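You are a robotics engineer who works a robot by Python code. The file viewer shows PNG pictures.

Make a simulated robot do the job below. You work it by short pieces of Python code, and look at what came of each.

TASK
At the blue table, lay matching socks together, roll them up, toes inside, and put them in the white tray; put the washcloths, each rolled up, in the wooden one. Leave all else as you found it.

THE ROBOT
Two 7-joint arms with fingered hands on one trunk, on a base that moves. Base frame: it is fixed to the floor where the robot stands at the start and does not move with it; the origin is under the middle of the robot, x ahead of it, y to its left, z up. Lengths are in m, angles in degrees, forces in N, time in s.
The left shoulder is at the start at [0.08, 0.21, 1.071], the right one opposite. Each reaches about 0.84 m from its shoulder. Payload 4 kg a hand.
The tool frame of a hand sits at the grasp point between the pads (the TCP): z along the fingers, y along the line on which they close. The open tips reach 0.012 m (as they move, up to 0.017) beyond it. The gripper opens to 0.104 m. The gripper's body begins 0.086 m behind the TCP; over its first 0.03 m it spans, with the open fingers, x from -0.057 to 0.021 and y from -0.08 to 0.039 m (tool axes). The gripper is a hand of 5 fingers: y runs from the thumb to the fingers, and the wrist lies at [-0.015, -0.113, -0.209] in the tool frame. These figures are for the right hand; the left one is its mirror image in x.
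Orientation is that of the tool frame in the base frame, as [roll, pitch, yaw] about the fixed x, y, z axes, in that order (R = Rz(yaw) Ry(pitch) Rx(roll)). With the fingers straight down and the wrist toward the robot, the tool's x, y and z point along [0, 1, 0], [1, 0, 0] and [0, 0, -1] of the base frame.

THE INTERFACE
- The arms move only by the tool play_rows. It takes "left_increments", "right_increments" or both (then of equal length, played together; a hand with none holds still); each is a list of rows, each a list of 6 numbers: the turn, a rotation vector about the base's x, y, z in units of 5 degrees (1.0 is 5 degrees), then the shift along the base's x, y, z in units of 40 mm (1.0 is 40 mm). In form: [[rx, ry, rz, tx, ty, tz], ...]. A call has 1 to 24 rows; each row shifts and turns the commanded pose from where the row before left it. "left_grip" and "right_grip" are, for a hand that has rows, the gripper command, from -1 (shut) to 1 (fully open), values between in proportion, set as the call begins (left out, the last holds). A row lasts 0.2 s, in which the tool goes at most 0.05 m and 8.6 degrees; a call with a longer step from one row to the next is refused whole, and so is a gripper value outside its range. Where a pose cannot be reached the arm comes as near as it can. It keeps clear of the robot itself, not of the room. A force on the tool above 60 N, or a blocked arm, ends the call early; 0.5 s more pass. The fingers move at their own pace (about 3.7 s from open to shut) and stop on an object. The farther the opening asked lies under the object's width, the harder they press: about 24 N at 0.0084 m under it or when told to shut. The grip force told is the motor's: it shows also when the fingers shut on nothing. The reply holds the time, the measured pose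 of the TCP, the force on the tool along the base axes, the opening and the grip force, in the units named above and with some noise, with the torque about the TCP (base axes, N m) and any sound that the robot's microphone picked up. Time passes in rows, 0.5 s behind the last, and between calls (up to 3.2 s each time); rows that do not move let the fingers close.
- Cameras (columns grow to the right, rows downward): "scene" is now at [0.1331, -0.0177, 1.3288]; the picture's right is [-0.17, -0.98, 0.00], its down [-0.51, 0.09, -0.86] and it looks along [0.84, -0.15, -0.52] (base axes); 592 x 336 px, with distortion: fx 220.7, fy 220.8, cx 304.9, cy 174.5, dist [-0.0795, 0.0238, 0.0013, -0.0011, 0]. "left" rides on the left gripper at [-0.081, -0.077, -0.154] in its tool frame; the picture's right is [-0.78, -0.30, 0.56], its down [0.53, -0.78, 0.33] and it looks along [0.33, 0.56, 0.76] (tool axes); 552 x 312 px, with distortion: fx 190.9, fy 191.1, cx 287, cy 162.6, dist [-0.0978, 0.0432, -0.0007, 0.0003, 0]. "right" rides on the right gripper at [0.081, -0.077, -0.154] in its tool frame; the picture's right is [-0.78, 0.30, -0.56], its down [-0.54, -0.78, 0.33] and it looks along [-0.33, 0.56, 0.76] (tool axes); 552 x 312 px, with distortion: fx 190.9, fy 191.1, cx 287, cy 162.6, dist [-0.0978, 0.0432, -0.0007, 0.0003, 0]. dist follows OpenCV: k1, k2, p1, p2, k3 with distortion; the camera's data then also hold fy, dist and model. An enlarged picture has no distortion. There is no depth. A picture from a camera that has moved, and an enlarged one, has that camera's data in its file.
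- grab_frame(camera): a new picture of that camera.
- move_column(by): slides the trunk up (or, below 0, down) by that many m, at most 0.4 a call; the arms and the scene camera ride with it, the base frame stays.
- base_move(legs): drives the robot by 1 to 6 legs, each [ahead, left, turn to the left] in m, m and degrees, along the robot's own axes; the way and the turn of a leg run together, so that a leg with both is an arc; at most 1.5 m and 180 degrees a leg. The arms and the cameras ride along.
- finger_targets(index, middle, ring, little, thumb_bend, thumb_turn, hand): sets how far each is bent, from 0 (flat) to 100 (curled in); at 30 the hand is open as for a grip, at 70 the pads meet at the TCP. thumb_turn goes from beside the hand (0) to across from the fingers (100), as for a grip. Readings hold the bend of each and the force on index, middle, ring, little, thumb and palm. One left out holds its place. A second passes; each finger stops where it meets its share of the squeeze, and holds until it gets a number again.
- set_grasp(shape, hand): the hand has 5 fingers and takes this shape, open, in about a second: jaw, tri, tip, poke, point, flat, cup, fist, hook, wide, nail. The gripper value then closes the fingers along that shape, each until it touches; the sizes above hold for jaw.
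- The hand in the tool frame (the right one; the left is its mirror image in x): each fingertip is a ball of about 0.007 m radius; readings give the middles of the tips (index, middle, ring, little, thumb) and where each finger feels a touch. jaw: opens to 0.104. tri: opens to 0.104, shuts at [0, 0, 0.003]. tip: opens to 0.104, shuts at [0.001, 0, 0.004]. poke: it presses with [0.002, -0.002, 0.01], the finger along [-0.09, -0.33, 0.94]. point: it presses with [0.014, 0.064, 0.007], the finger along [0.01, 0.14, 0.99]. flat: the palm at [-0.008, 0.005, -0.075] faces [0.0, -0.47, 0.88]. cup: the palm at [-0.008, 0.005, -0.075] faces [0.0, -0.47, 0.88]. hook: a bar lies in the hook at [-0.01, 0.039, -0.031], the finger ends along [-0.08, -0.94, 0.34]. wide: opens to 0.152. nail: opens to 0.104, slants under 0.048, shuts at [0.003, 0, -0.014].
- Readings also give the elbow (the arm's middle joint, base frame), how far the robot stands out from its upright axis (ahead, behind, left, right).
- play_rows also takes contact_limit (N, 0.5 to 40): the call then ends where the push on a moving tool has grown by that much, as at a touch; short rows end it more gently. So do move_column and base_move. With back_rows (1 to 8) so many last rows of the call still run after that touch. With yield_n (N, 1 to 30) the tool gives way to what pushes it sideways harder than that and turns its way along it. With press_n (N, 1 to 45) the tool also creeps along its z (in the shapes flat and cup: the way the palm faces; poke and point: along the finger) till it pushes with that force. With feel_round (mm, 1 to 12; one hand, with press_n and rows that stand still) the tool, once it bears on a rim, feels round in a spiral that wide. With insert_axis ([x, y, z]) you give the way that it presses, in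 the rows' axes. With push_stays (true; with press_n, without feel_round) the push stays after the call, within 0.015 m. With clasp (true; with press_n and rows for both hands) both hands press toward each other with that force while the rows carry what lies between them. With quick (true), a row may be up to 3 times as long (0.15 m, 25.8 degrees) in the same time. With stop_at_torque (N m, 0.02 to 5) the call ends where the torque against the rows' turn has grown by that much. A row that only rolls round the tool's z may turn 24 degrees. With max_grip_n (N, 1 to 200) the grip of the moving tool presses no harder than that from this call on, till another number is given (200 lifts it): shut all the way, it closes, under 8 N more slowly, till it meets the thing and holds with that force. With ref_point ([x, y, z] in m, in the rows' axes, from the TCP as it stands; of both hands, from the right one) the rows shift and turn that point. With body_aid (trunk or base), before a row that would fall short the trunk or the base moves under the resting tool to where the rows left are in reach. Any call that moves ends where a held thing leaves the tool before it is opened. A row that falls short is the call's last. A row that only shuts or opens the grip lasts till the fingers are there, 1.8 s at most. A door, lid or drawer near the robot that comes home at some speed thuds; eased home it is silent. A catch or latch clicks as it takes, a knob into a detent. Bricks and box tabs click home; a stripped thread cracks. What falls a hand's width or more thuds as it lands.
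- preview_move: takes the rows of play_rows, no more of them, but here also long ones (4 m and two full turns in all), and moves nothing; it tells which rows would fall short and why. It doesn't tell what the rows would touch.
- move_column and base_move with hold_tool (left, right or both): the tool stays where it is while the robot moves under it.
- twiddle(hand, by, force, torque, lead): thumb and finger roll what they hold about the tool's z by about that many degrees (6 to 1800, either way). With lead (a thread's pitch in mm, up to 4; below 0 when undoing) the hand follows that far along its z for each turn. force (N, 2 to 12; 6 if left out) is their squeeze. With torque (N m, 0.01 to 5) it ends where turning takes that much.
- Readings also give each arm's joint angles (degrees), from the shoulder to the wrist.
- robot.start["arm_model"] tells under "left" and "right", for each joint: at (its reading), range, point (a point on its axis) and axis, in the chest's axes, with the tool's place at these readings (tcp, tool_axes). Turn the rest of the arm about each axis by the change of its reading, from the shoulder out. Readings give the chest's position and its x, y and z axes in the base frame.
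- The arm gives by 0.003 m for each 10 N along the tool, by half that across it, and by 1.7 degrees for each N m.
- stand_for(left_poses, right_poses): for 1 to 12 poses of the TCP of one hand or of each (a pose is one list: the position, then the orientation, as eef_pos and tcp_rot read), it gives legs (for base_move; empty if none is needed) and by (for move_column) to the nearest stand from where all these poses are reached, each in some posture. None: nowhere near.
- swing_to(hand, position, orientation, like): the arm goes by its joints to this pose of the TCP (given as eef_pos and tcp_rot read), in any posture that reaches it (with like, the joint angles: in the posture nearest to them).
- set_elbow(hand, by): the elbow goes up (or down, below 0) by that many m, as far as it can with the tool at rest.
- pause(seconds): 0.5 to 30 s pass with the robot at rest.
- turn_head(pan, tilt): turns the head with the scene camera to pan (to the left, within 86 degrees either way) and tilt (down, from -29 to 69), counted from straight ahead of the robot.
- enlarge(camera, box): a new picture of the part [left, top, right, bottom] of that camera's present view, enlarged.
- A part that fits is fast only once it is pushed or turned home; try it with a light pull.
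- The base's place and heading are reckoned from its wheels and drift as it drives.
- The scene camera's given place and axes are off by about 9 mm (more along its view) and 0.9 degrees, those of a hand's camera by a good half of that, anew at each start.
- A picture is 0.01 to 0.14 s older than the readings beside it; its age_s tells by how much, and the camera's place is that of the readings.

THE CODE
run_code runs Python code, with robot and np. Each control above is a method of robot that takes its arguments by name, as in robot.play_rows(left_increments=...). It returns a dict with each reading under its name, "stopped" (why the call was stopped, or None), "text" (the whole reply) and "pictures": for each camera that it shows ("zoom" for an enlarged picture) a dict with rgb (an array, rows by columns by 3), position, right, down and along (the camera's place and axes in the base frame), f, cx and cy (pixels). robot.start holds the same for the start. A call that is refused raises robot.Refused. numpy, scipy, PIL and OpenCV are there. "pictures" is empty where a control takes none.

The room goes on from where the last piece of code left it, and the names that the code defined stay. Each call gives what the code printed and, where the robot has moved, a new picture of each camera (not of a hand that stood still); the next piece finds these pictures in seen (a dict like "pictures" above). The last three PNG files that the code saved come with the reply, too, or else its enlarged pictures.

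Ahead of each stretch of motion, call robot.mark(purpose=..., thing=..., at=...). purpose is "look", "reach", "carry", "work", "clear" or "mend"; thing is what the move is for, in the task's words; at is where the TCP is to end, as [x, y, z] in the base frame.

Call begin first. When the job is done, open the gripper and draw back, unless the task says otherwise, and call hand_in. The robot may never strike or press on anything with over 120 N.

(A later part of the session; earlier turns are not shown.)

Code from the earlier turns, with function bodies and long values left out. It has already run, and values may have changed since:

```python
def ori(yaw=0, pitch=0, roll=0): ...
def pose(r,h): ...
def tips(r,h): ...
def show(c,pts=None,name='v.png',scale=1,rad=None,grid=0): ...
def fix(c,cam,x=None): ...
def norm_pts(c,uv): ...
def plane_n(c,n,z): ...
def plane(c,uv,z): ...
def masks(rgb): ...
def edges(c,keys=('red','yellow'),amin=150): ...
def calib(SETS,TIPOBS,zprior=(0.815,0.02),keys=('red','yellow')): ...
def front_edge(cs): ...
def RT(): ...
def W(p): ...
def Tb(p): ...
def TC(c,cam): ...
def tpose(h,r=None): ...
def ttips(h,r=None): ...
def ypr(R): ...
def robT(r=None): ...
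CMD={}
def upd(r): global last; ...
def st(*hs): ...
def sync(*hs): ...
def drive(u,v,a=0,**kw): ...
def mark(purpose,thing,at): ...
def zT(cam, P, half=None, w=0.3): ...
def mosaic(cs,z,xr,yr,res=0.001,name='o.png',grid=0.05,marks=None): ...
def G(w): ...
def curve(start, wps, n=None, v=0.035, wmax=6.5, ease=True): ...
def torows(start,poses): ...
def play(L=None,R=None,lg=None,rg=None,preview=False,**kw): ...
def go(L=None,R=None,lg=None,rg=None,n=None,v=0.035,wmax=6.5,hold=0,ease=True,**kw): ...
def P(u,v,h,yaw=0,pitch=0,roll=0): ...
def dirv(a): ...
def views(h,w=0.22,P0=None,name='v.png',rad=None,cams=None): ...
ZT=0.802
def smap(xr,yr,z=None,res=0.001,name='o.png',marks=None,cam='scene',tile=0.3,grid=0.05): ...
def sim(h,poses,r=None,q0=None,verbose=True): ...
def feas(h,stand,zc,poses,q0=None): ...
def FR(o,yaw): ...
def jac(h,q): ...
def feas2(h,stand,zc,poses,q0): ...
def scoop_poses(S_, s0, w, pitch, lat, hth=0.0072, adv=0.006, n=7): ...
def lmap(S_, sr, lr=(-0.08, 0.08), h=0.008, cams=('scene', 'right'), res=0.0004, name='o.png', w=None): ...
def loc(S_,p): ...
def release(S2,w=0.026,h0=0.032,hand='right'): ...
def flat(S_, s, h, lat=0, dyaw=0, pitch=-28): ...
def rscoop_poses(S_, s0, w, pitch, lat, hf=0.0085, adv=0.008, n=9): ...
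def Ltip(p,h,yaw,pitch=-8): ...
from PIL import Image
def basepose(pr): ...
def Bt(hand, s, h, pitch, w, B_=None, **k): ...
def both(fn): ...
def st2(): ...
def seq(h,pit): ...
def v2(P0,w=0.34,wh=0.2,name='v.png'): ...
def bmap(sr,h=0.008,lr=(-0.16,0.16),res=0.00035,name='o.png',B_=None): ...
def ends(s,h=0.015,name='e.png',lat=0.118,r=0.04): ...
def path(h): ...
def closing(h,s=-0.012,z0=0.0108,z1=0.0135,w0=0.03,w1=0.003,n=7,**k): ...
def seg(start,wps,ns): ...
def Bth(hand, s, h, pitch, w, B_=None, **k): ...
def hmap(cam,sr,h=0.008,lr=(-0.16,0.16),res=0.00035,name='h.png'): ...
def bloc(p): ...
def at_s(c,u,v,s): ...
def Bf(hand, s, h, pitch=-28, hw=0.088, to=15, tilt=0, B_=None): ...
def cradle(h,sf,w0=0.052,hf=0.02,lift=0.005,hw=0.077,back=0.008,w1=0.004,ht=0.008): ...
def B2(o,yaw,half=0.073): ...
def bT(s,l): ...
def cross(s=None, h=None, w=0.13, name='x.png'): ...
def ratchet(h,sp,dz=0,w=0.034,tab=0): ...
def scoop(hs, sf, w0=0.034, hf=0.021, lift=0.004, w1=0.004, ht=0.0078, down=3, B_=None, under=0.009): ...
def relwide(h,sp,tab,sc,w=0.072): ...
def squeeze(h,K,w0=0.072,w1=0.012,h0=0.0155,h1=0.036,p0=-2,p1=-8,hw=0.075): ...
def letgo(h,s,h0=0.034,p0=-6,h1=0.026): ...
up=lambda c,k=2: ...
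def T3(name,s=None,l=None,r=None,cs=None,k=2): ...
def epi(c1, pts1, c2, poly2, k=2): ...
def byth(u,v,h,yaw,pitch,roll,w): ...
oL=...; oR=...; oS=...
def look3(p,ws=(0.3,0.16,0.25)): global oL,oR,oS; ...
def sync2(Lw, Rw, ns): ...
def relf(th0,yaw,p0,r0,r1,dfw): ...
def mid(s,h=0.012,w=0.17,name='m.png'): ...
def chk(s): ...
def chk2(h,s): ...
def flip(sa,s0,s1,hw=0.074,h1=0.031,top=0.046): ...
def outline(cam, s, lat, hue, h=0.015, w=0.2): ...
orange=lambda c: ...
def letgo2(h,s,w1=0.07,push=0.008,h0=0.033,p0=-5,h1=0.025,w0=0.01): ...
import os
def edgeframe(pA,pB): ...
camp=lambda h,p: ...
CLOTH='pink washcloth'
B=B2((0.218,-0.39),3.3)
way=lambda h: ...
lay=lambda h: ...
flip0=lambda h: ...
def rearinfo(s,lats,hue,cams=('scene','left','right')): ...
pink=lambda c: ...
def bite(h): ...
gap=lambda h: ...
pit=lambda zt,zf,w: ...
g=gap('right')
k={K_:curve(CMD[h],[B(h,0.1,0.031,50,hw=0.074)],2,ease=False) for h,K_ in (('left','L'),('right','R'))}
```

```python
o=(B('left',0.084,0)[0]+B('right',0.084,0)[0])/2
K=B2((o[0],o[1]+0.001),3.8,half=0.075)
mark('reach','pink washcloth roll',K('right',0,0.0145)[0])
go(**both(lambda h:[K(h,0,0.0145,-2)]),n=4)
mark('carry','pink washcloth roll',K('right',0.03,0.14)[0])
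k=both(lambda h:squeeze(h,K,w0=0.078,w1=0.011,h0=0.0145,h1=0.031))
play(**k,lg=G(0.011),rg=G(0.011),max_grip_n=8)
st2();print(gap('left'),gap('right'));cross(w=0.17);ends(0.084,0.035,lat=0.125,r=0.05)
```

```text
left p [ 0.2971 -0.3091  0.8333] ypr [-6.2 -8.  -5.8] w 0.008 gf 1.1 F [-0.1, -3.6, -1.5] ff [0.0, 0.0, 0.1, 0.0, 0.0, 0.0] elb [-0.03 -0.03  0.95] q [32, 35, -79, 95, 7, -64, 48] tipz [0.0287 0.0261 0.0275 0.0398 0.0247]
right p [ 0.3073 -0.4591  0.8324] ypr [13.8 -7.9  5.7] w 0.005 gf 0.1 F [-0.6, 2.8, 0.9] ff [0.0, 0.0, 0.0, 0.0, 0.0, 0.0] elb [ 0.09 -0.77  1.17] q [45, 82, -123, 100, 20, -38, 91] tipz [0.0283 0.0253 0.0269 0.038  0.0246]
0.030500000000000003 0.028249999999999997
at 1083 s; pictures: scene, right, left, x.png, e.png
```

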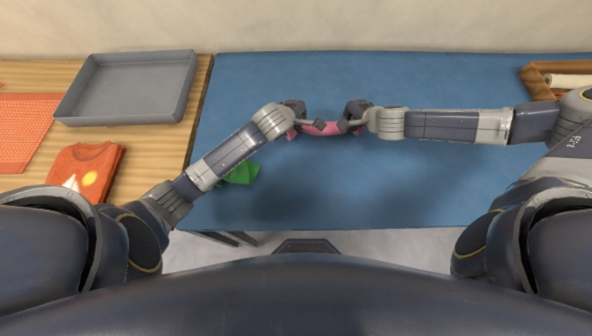

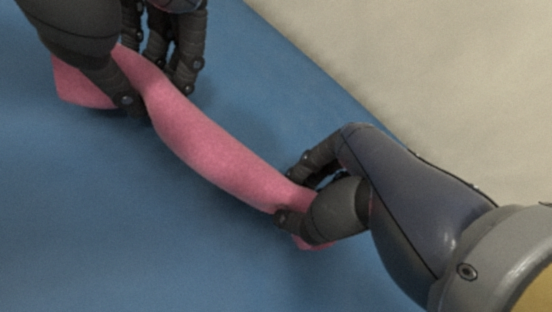

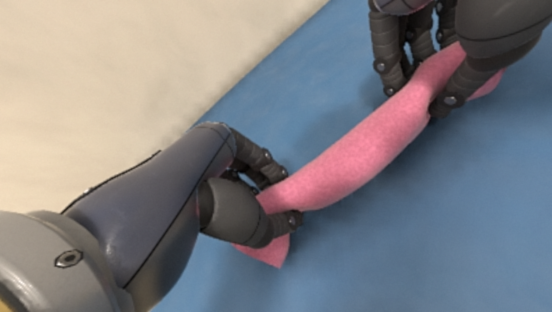

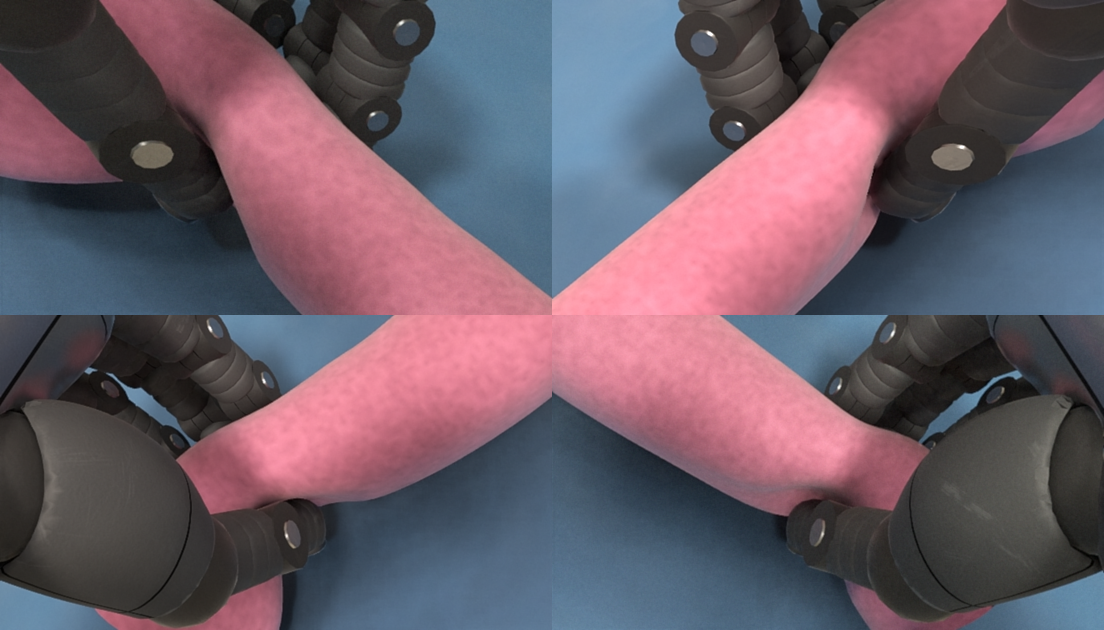

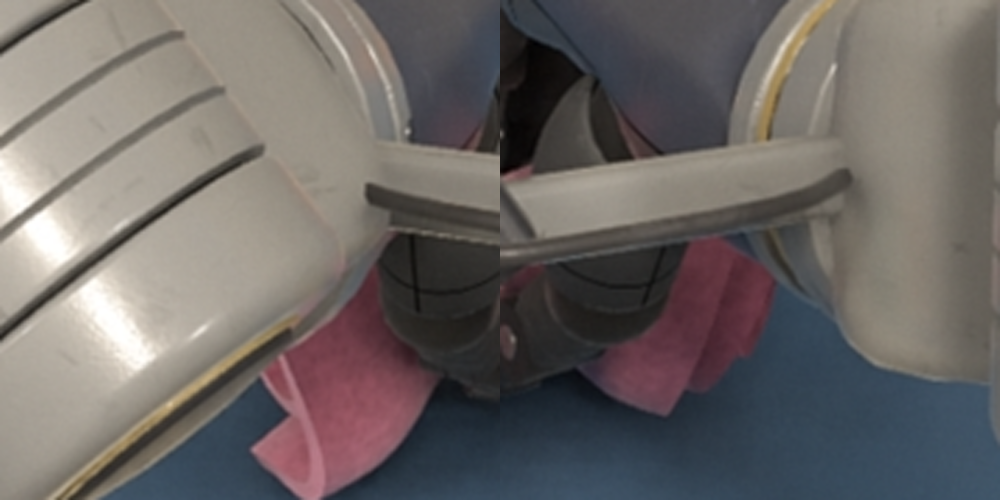

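```python
go(**both(lambda h:[K(h,0.01,0.08,-10),K(h,0.03,0.14,-12)]),v=0.025)
mark('carry','pink washcloth roll',[0.39,-1.34,ZT+0.14])
drive(-0.16,-1.25,4.5)
st2();cross(w=0.25)
smap((0.2,0.78),(-1.66,-1.08),z=ZT+0.06,res=0.0008)
```

```text
robot in T [-0.1609 -1.2468  5.3   ] took 5.0
left p [ 0.3833 -1.1748  0.9423] ypr [ -4.2 -11.6  -5. ] w 0.0074 gf 0.8 F [-0.7, -3.0, -1.2] ff [0.0, 0.0, 0.0, 0.0, 0.0, 0.1] elb [ 0.08 -0.9   1.  ] q [24, 49, -69, 100, 17, -76, 48] tipz [0.1384 0.1359 0.1382 0.1494 0.132 ]
right p [ 0.3985 -1.3241  0.9419] ypr [ 16. -12.   5.] w 0.0045 gf 0.5 F [-1.8, 1.0, 1.1] ff [0.0, 0.0, 0.0, 0.1, 0.0, 0.0] elb [ 0.16 -1.65  1.26] q [44, 100, -115, 105, 36, -38, 88] tipz [0.1373 0.1365 0.1368 0.1481 0.1328]
at 1090 s; pictures: scene, right, left, x.png, o.png
```

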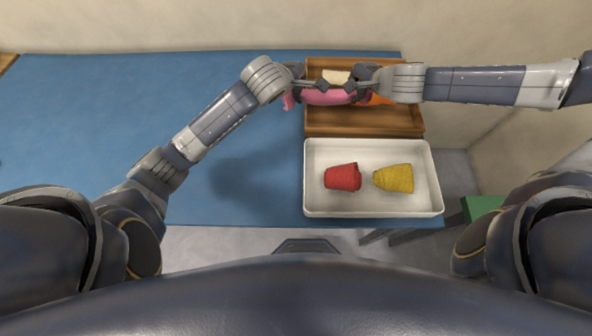

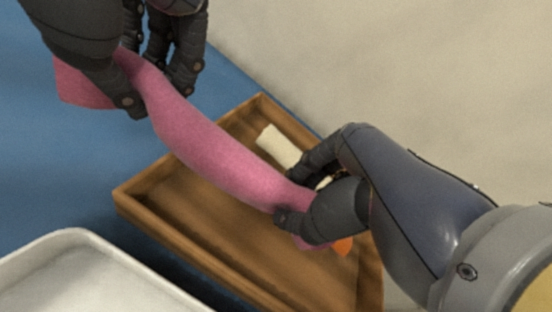

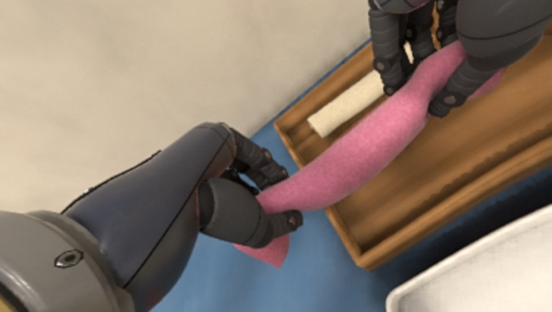

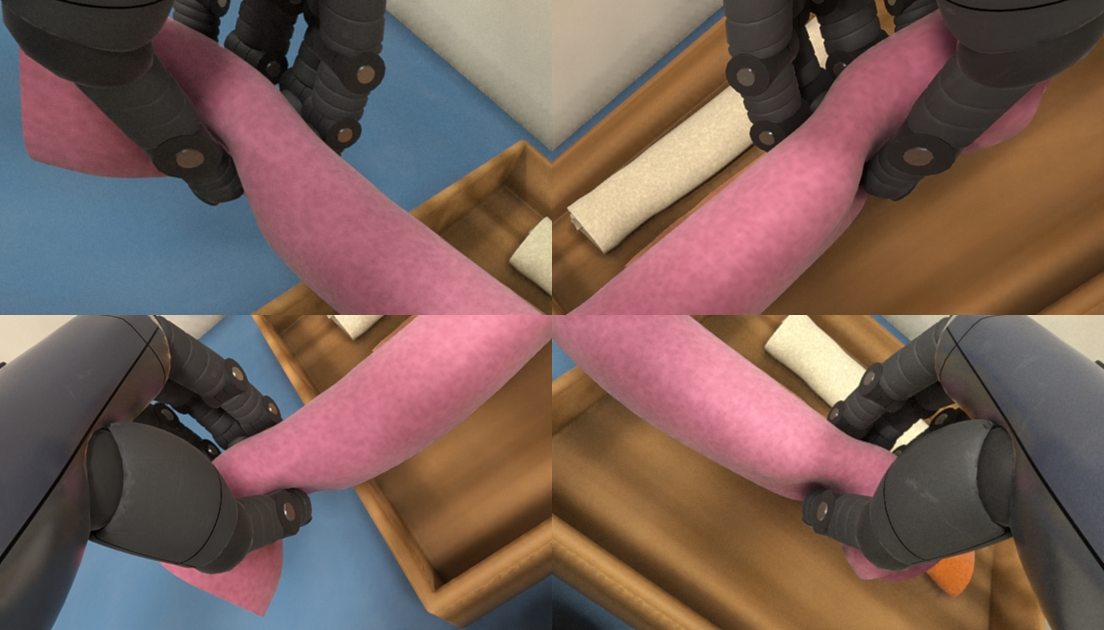

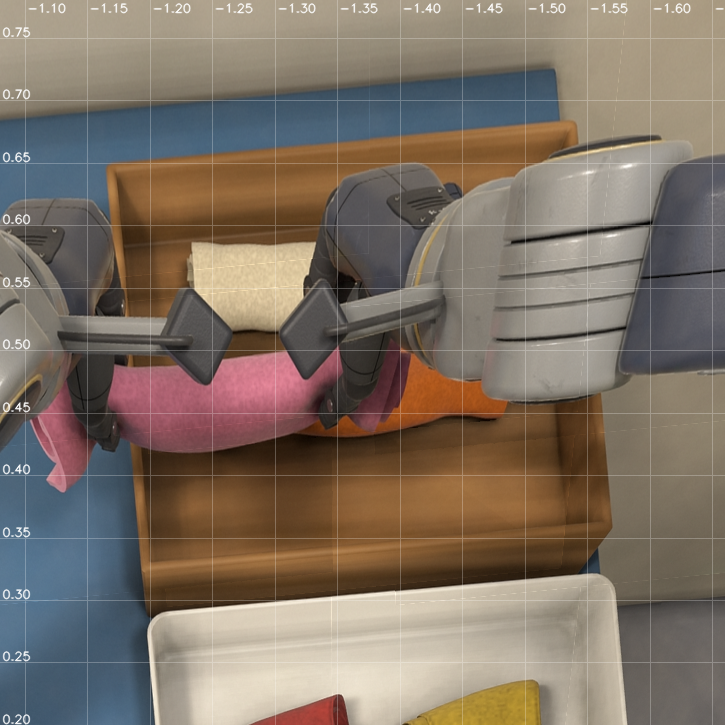

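```python
Wt=B2((0.504,-1.367),5.3,half=0.075);B=Wt
way=lambda h:[Wt(h,-0.07,0.132,-12),Wt(h,-0.042,0.10,-12),Wt(h,-0.038,0.068,-11),Wt(h,-0.048,0.052,-9),Wt(h,-0.062,0.039,-7),Wt(h,-0.069,0.03,-5)]
k=sync2(way('left'),way('right'),[5,3,2,2,2,2])
r=play(**k,preview=True)
if 'every row is in reach' in r['text']:
    mark('carry','pink washcloth roll',Wt('right',-0.069,0.03)[0]);play(**k)
    st2();cross(w=0.2);ends(-0.07,0.025,lat=0.125,r=0.06);bmap((-0.16,0.1),0.015,(-0.19,0.19),res=0.0005)
```

```text
every row is in reach
left fingertips at the last pose, as now bent (base frame): [[1.234, -1.281, 0.828], [1.232, -1.265, 0.826], [1.225, -1.249, 0.828], [1.223, -1.233, 0.839], [1.202, -1.279, 0.826]]
right fingertips at the last pose, as now bent (base frame): [[1.265, -1.411, 0.828], [1.272, -1.428, 0.826], [1.272, -1.445, 0.828], [1.278, -1.46, 0.839], [1.242, -1.428, 0.826]]
left p [ 0.4284 -1.2995  0.8315] ypr [-4.7 -5.  -6. ] w 0.0071 gf 0.2 F [1.2, -2.0, 0.9] ff [0.0, 0.0, 0.1, 0.0, 0.0, 0.1] elb [ 0.13 -1.    1.01] q [-3, 52, -66, 64, 15, -60, 58] tipz [0.0262 0.0237 0.0259 0.0375 0.0236]
right p [ 0.4416 -1.4487  0.8313] ypr [15.5 -5.   6. ] w 0.0042 gf 0.4 F [-0.4, 1.3, 2.1] ff [0.0, 0.1, 0.0, 0.1, 0.0, 0.0] elb [ 0.14 -1.67  1.21] q [51, 89, -126, 82, 59, -15, 53] tipz [0.0257 0.0236 0.0262 0.0365 0.0244]
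at 1094 s; pictures: scene, right, left, x.png, e.png, o.png
```

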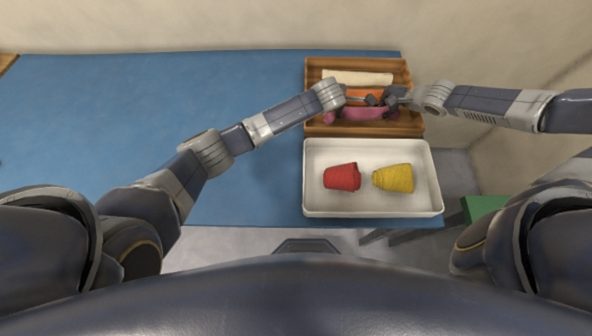

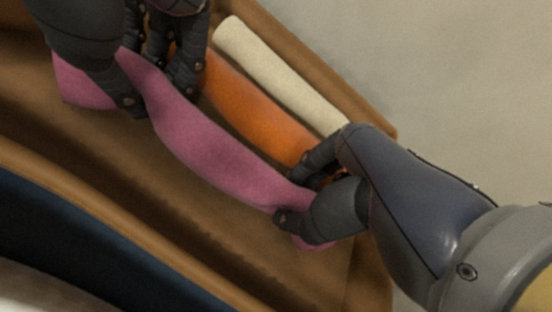

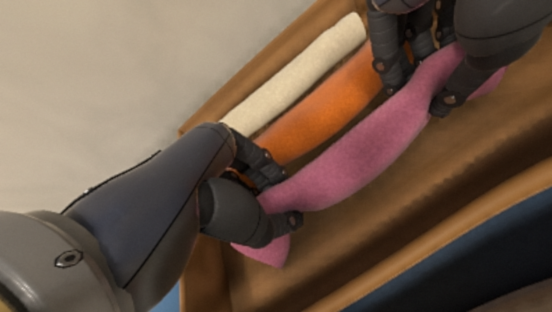

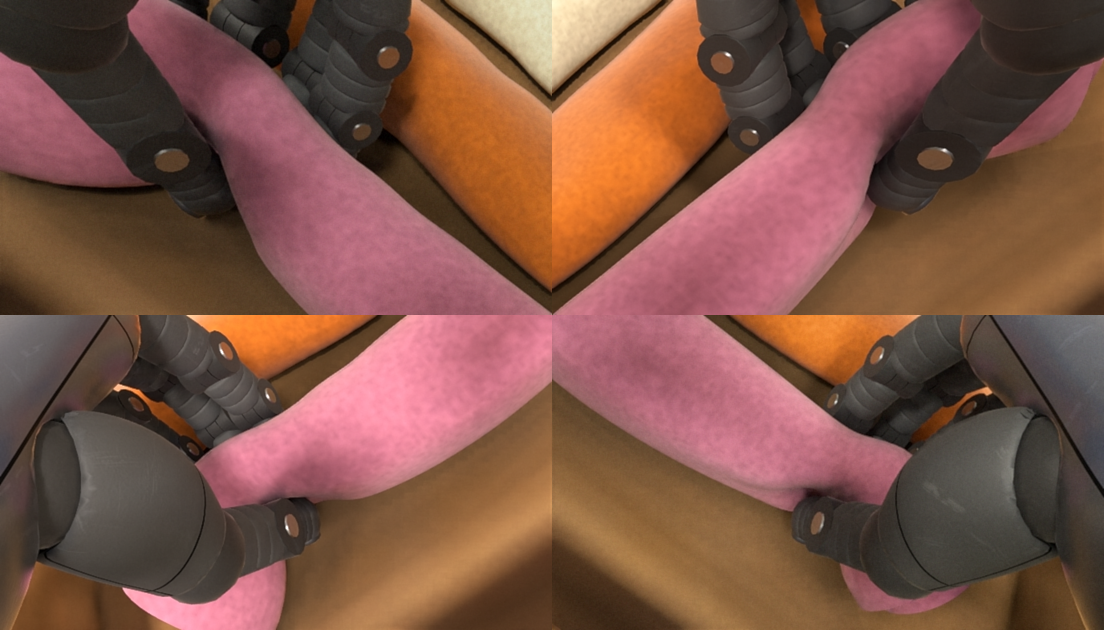

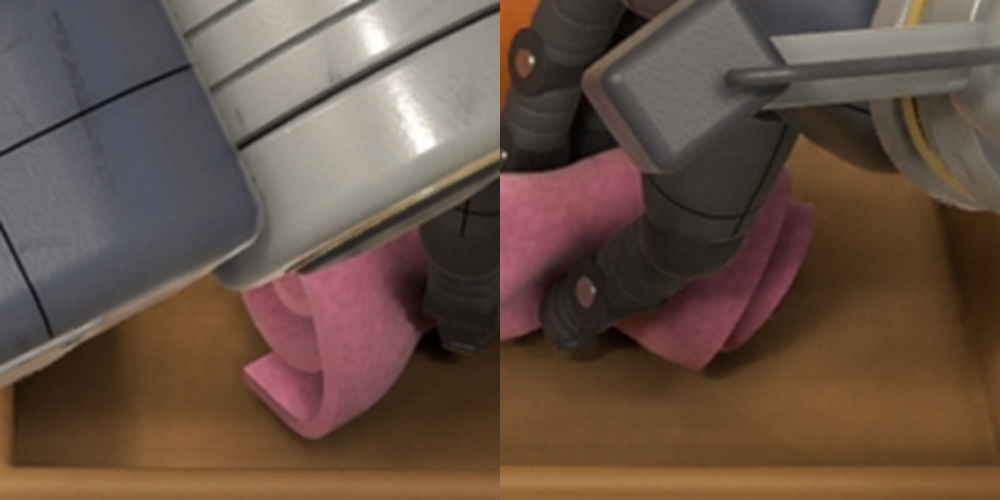

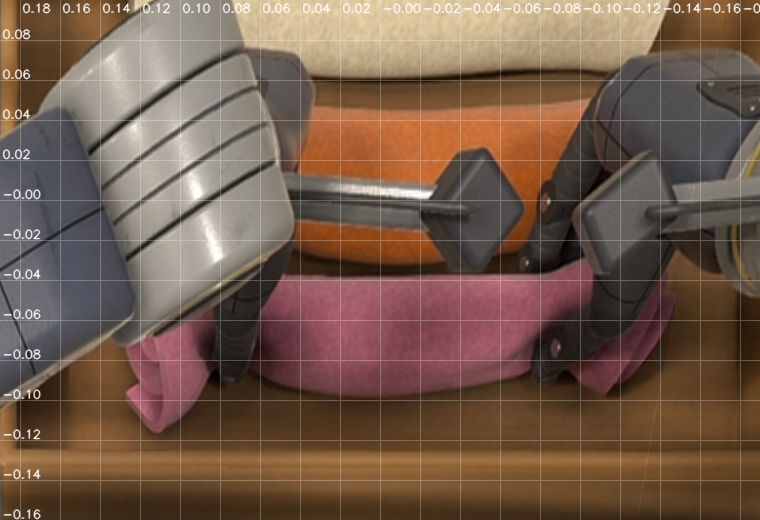

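```python
mark('clear','pink washcloth roll',Wt('right',-0.09,0.13)[0])
play(**both(lambda h:letgo2(h,-0.069,w1=0.066,push=0.008,h0=0.03,h1=0.023,w0=0.008)),lg=G(0.066),rg=G(0.066))
st2();bmap((-0.16,0.17),0.02,(-0.19,0.19),res=0.0005);ends(-0.055,0.02,lat=0.125,r=0.06);cross(-0.03,0.02,w=0.28)
```

```text
left p [ 0.4096 -1.3002  0.9318] ypr [-4.8 -7.8 -5.3] w 0.0645 gf 0.0 F [-0.5, -1.1, 0.3] ff [0.0, 0.1, 0.1, 0.0, 0.0, 0.1] elb [ 0.14 -0.99  1.03] q [-1, 58, -64, 78, 18, -75, 58] tipz [0.1313 0.1307 0.1336 0.1434 0.1206]
right p [ 0.4233 -1.4506  0.9317] ypr [15.2 -8.   5.6] w 0.0669 gf 0.0 F [-1.0, 1.2, 0.4] ff [0.0, 0.0, 0.0, 0.1, 0.0, 0.0] elb [ 0.09 -1.7   1.26] q [60, 100, -116, 96, 66, -22, 49] tipz [0.1317 0.1309 0.1319 0.1429 0.1208]
at 1098 s; pictures: scene, right, left, o.png, e.png, x.png
```

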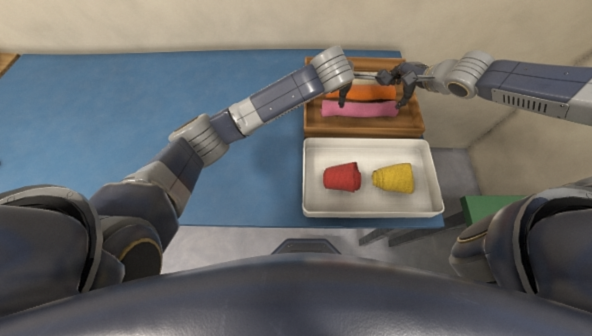

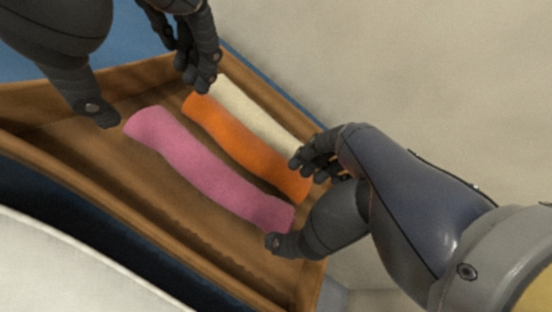

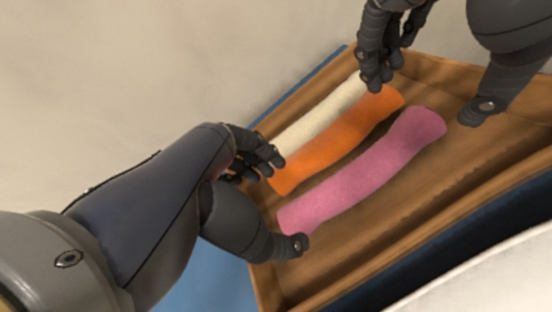

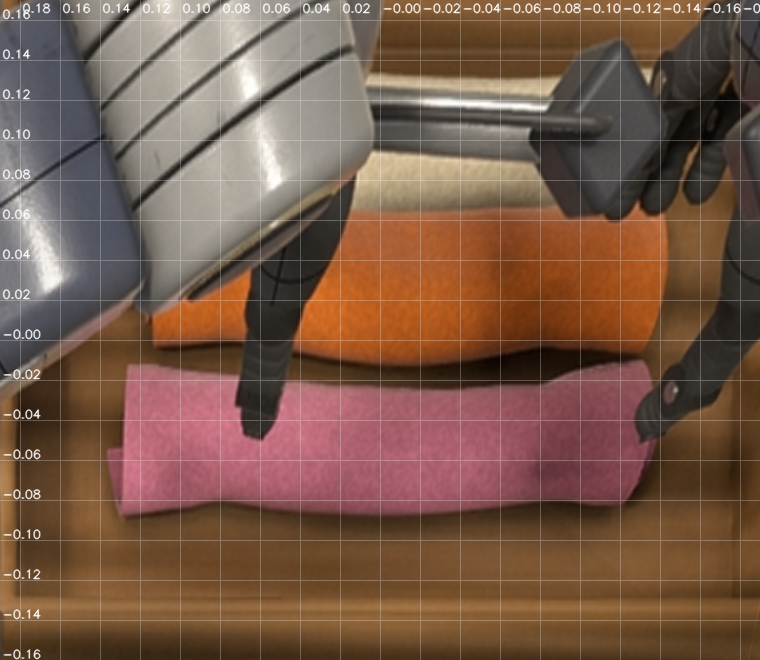

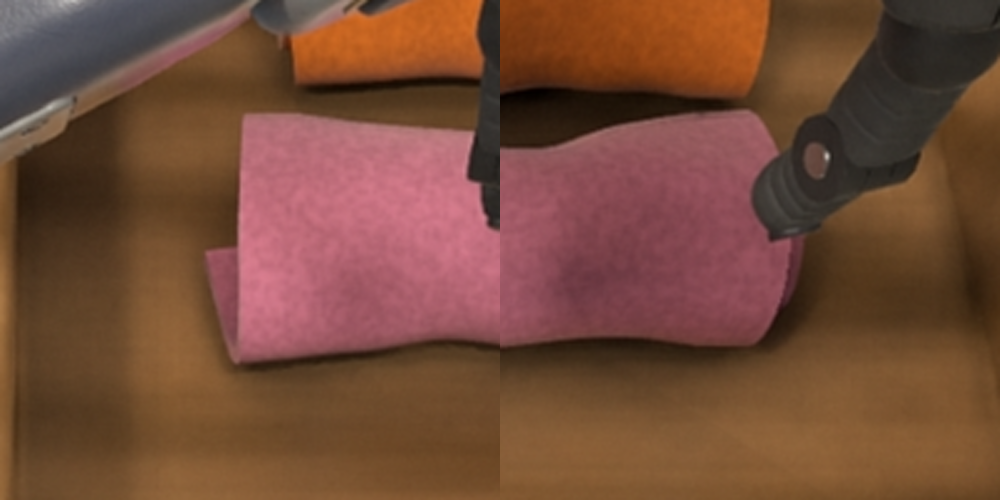

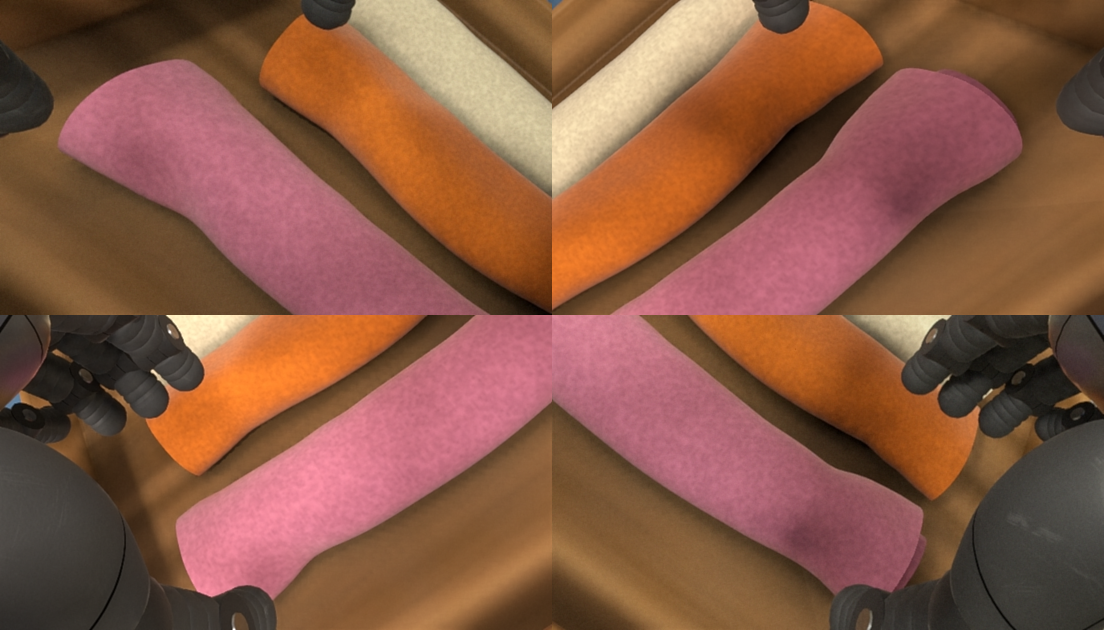

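```python
CLOTH='green washcloth'
mark('reach',CLOTH,[0.32,-0.39,ZT+0.13])
drive(-0.25,-0.34,5.6)
st2()
smap((-0.12,0.5),(-0.6,0.15),res=0.001,tile=0.4)
```

```text
robot in T [-0.2553 -0.3536  6.6   ] took 5.8
left p [ 0.318  -0.3953  0.9317] ypr [-3.7 -7.8 -5.2] w 0.0645 gf 0.1 F [1.0, -0.5, -0.2] ff [0.1, 0.0, 0.1, 0.1, 0.0, 0.0] elb [ 0.05 -0.09  1.03] q [-1, 58, -64, 78, 17, -75, 58] tipz [0.1312 0.1306 0.1335 0.1434 0.1204]
right p [ 0.3347 -0.5448  0.9313] ypr [16.4 -8.   5.6] w 0.0669 gf 0.1 F [-1.3, 0.6, -0.7] ff [0.0, 0.1, 0.0, 0.1, 0.1, 0.1] elb [ 0.   -0.81  1.23] q [62, 95, -111, 96, 66, -27, 44] tipz [0.1313 0.1305 0.1315 0.1425 0.1204]
at 1104 s; pictures: scene, right, left, o.png
```

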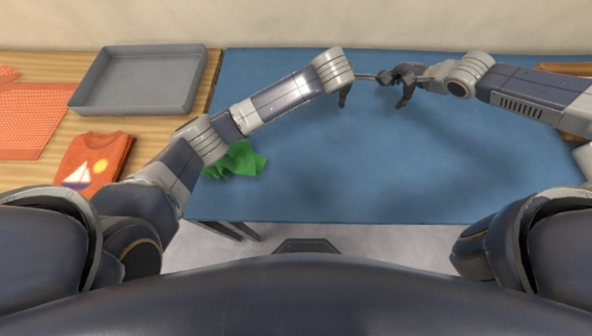

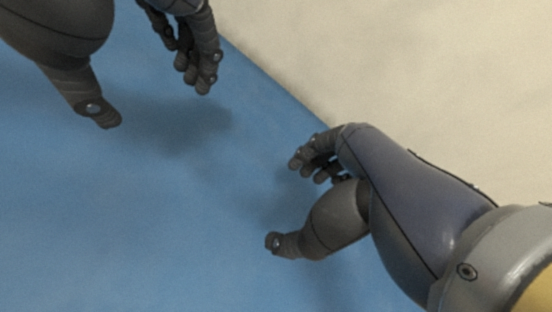

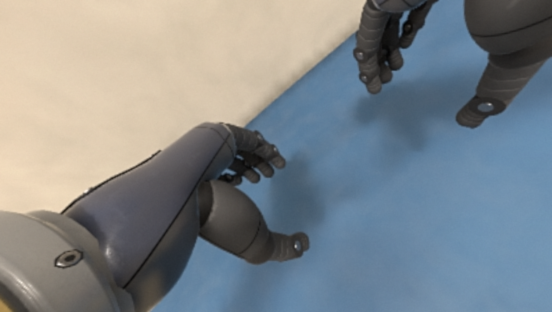

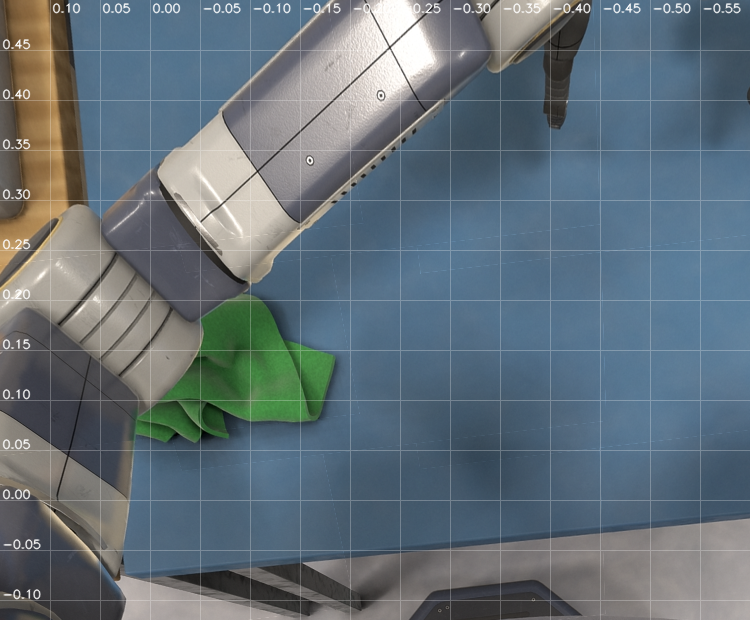

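```python
Lw=[P(0.25,-0.15,0.19,-22,-2,-3),P(0.17,0.10,0.17,-50,0,0)]
Rw=[P(0.25,-0.42,0.16,35,-3,3),P(0.15,-0.28,0.15,62,0,0)]
r=go(L=Lw,R=Rw,preview=True)
if 'every row is in reach' in r['text']:
    mark('reach',CLOTH,Rw[-1][0]);go(L=Lw,R=Rw,lg=G(0.032),rg=G(0.032),v=0.04);st2()
    look3([0.14,-0.06,ZT+0.02],(0.32,0.36,0.36))
```

```text
every row is in reach
left fingertips at the last pose, as now bent (base frame): [[0.784, 0.039, 0.968], [0.795, 0.051, 0.968], [0.807, 0.063, 0.972], [0.818, 0.073, 0.984], [0.727, 0.097, 0.969]]
right fingertips at the last pose, as now bent (base frame): [[0.803, -0.269, 0.949], [0.819, -0.275, 0.949], [0.835, -0.28, 0.952], [0.85, -0.284, 0.965], [0.781, -0.347, 0.95]]
left p [0.1699 0.1003 0.9718] ypr [-50.1   0.    0. ] w 0.0309 gf 0.0 F [-0.7, -0.1, -0.7] ff [0.0, 0.1, 0.0, 0.0, 0.0, 0.0] elb [-0.15  0.12  1.04] q [68, 60, -49, 75, 82, -100, -60] tipz [0.1659 0.1658 0.1697 0.1814 0.1675]
right p [ 0.1492 -0.2769  0.9527] ypr [61.9 -0.2  0. ] w 0.0336 gf 0.1 F [-0.8, 1.0, 2.1] ff [0.0, 0.1, 0.1, 0.0, 0.1, 0.0] elb [ 0.12 -0.67  1.25] q [27, 98, -104, 111, 68, -42, 40] tipz [0.1468 0.1468 0.151  0.1631 0.1478]
at 1109 s; pictures: scene, right, left, e.png, l.png, r.png
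```

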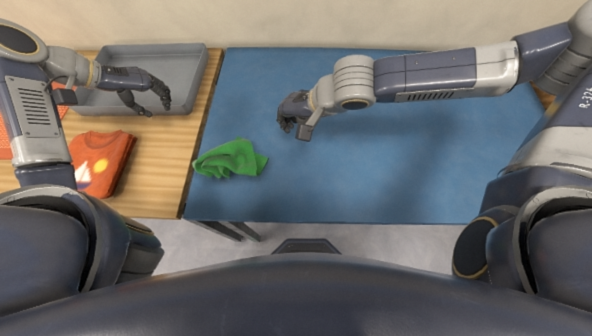

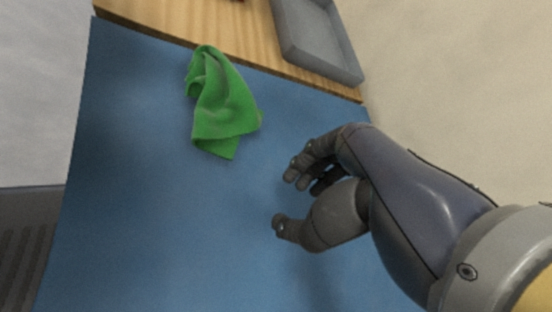

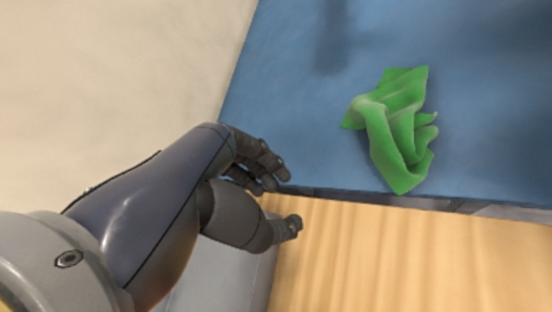

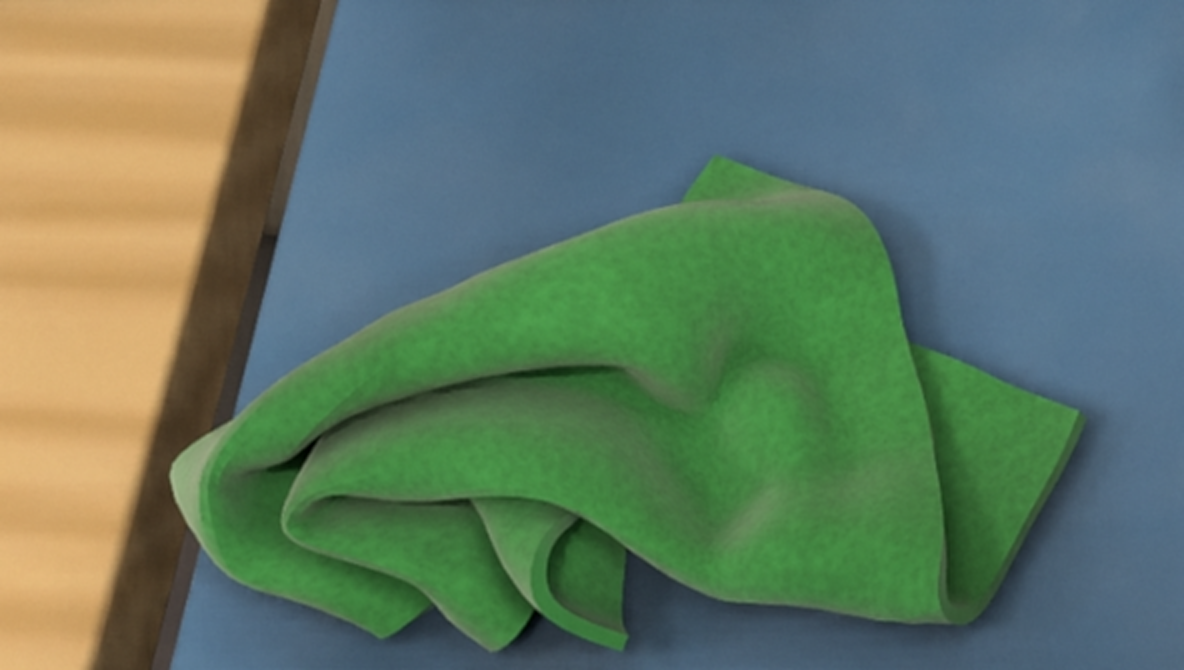

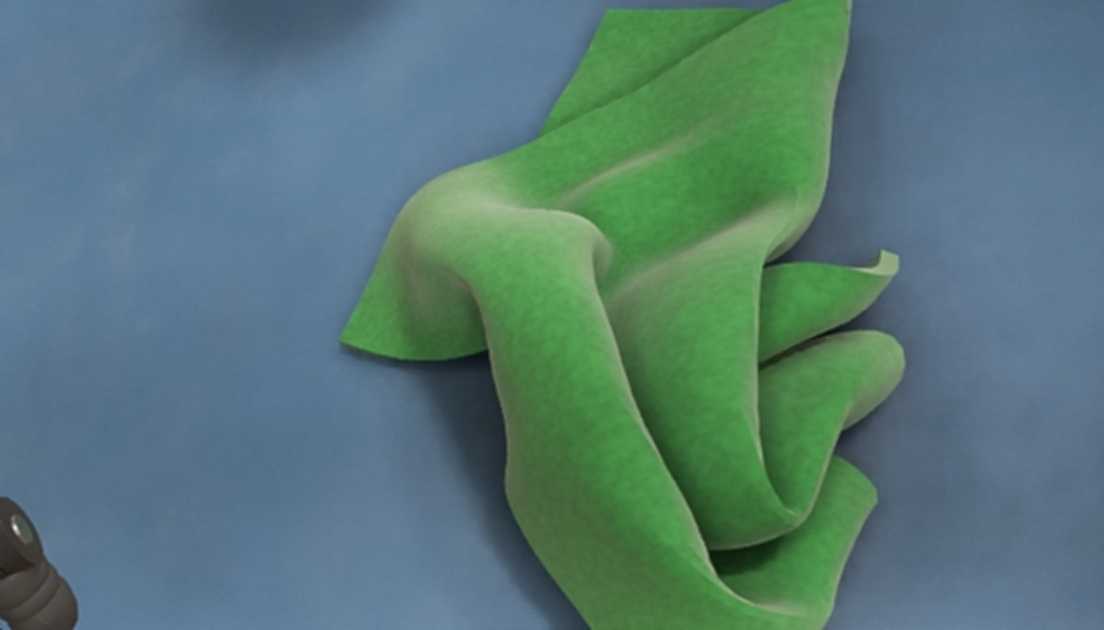

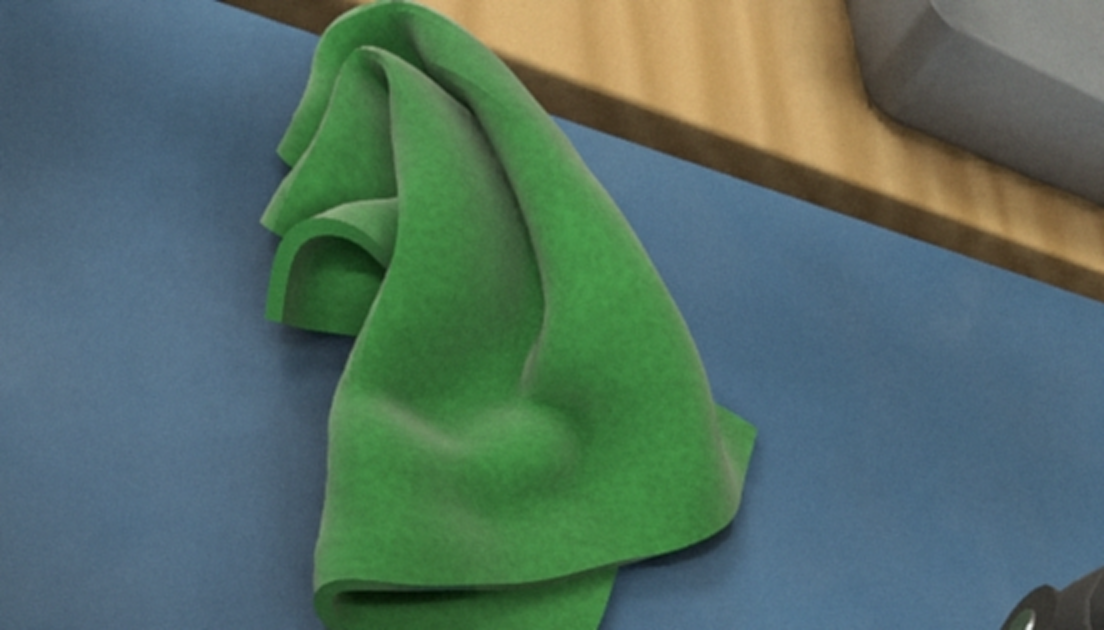

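```python
T3('B',(718,156),(343,342),(756,430));T3('A',(1082,412),(607,10));T3('C',(627,645),(897,262),(268,318));T3('hump',(850,205),(425,190),(735,515));T3('fold',(965,620),None,(318,600))
print('edge BD');epi(oL,[(400,358),(445,358),(485,350)],oS,[(718,156),(700,180),(683,203)])
ims=[]
for cs in ([oS],[oL],[oR]):
    mosaic(cs,ZT+0.005,(0.12,0.27),(-0.2,0.0),0.0005,'t.png',0.02);ims.append(np.array(Image.open('t.png'))[...,:3])
Image.fromarray(np.hstack(ims)).save('o.png');os.remove('t.png')
```

```text
B (array([ 0.2122, -0.0654,  0.806 ]), [0.0013, 0.0023, 0.0013])
A (array([ 0.1413, -0.185 ,  0.8108]), [0.0009, 0.0009])
C (array([ 0.0586, -0.0806,  0.8124]), [0.0026, 0.0025, 0.0006])
hump (array([ 0.1897, -0.1141,  0.8232]), [0.0016, 0.0048, 0.0034])
fold (array([ 0.0743, -0.1691,  0.8235]), [0.001, 0.001])
edge BD
(400, 358) [ 0.1926 -0.0598  0.003 ] 0.0043
(445, 358) [ 0.183  -0.0608  0.0061] 0.0112
(485, 350) [ 0.1736 -0.0629  0.0123] 0.0164
at 1109 s; pictures: o.png
```

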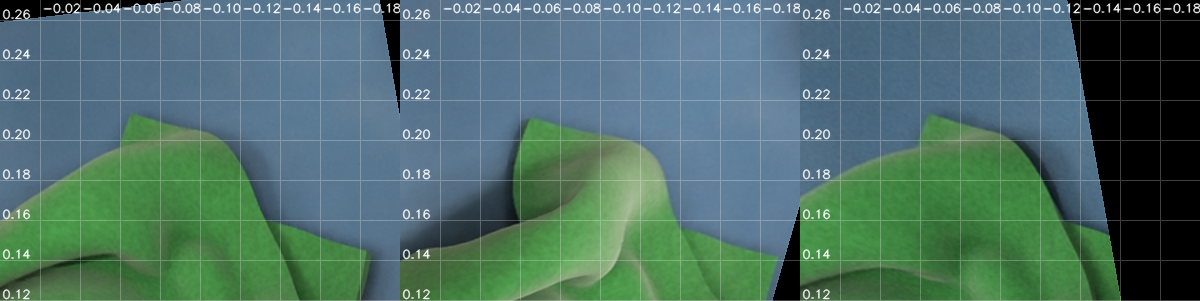

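```python
import inspect
st2()
```

```text
left p [0.1699 0.1003 0.9718] ypr [-50.1   0.    0. ] w 0.0309 gf 0.0 F [-0.7, -0.1, -0.7] ff [0.0, 0.1, 0.0, 0.0, 0.0, 0.0] elb [-0.15  0.12  1.04] q [68, 60, -49, 75, 82, -100, -60] tipz [0.1659 0.1658 0.1697 0.1814 0.1675]
right p [ 0.1492 -0.2769  0.9527] ypr [61.9 -0.2  0. ] w 0.0336 gf 0.1 F [-0.8, 1.0, 2.1] ff [0.0, 0.1, 0.1, 0.0, 0.1, 0.0] elb [ 0.12 -0.67  1.25] q [27, 98, -104, 111, 68, -42, 40] tipz [0.1468 0.1468 0.151  0.1631 0.1478]
at 1109 s; pictures: none, as the robot has not moved
```

```python
look3([0.14,-0.07,ZT+0.015],ws=(0.4,0.35,0.35))
cs=smap((-0.1,0.62),(-0.7,0.15),res=0.001,name='o.png')
Image.fromarray(np.hstack([up(oL),up(oR)])).save('l.png') if up(oL).shape[0]==up(oR).shape[0] else None
Image.fromarray(up(oS)).save('e.png')
import os
os.remove('r.png')
```

```text
at 1109 s; pictures: o.png, e.png
```

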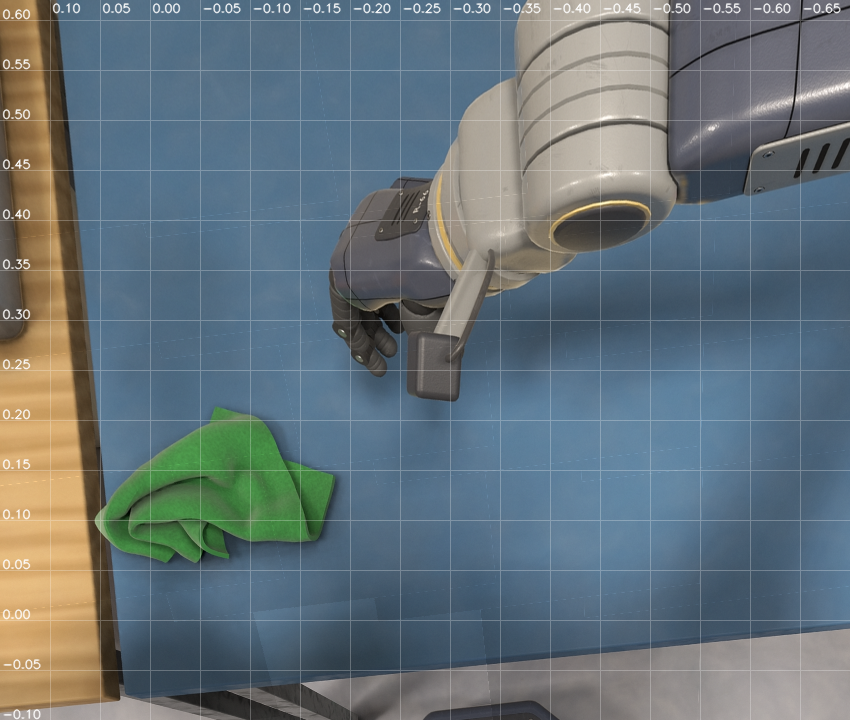

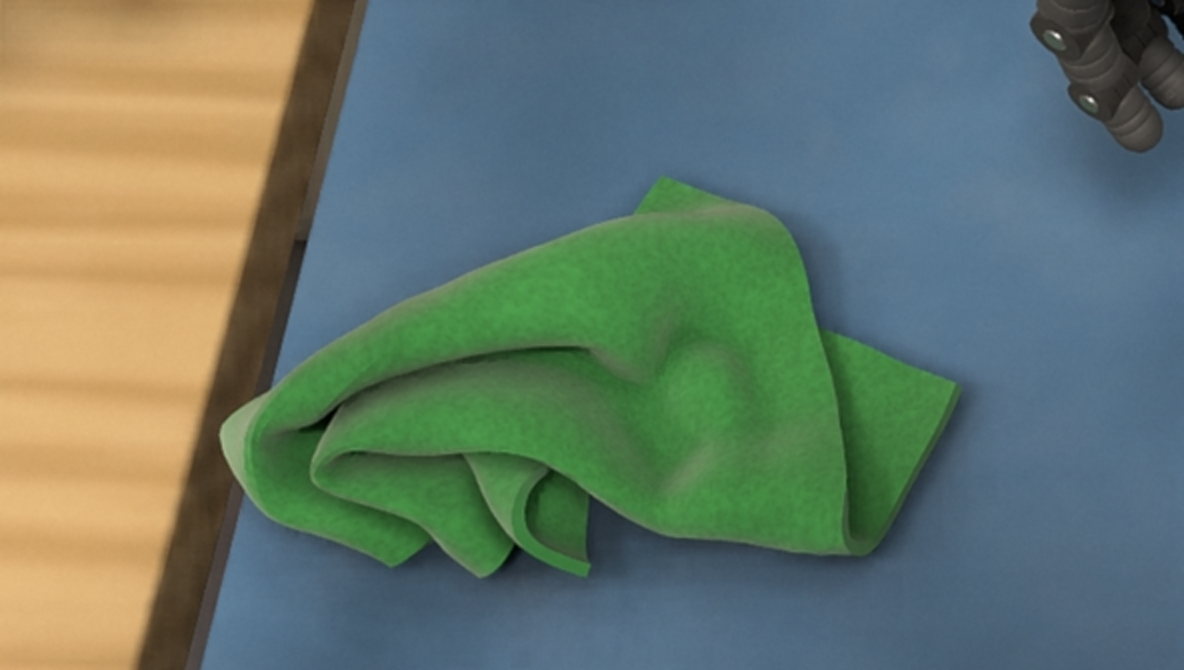

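```python
look3([0.17,-0.09,ZT+0.012],ws=(0.22,0.25,0.28))
```

```text
at 1109 s; pictures: e.png, l.png, r.png
```

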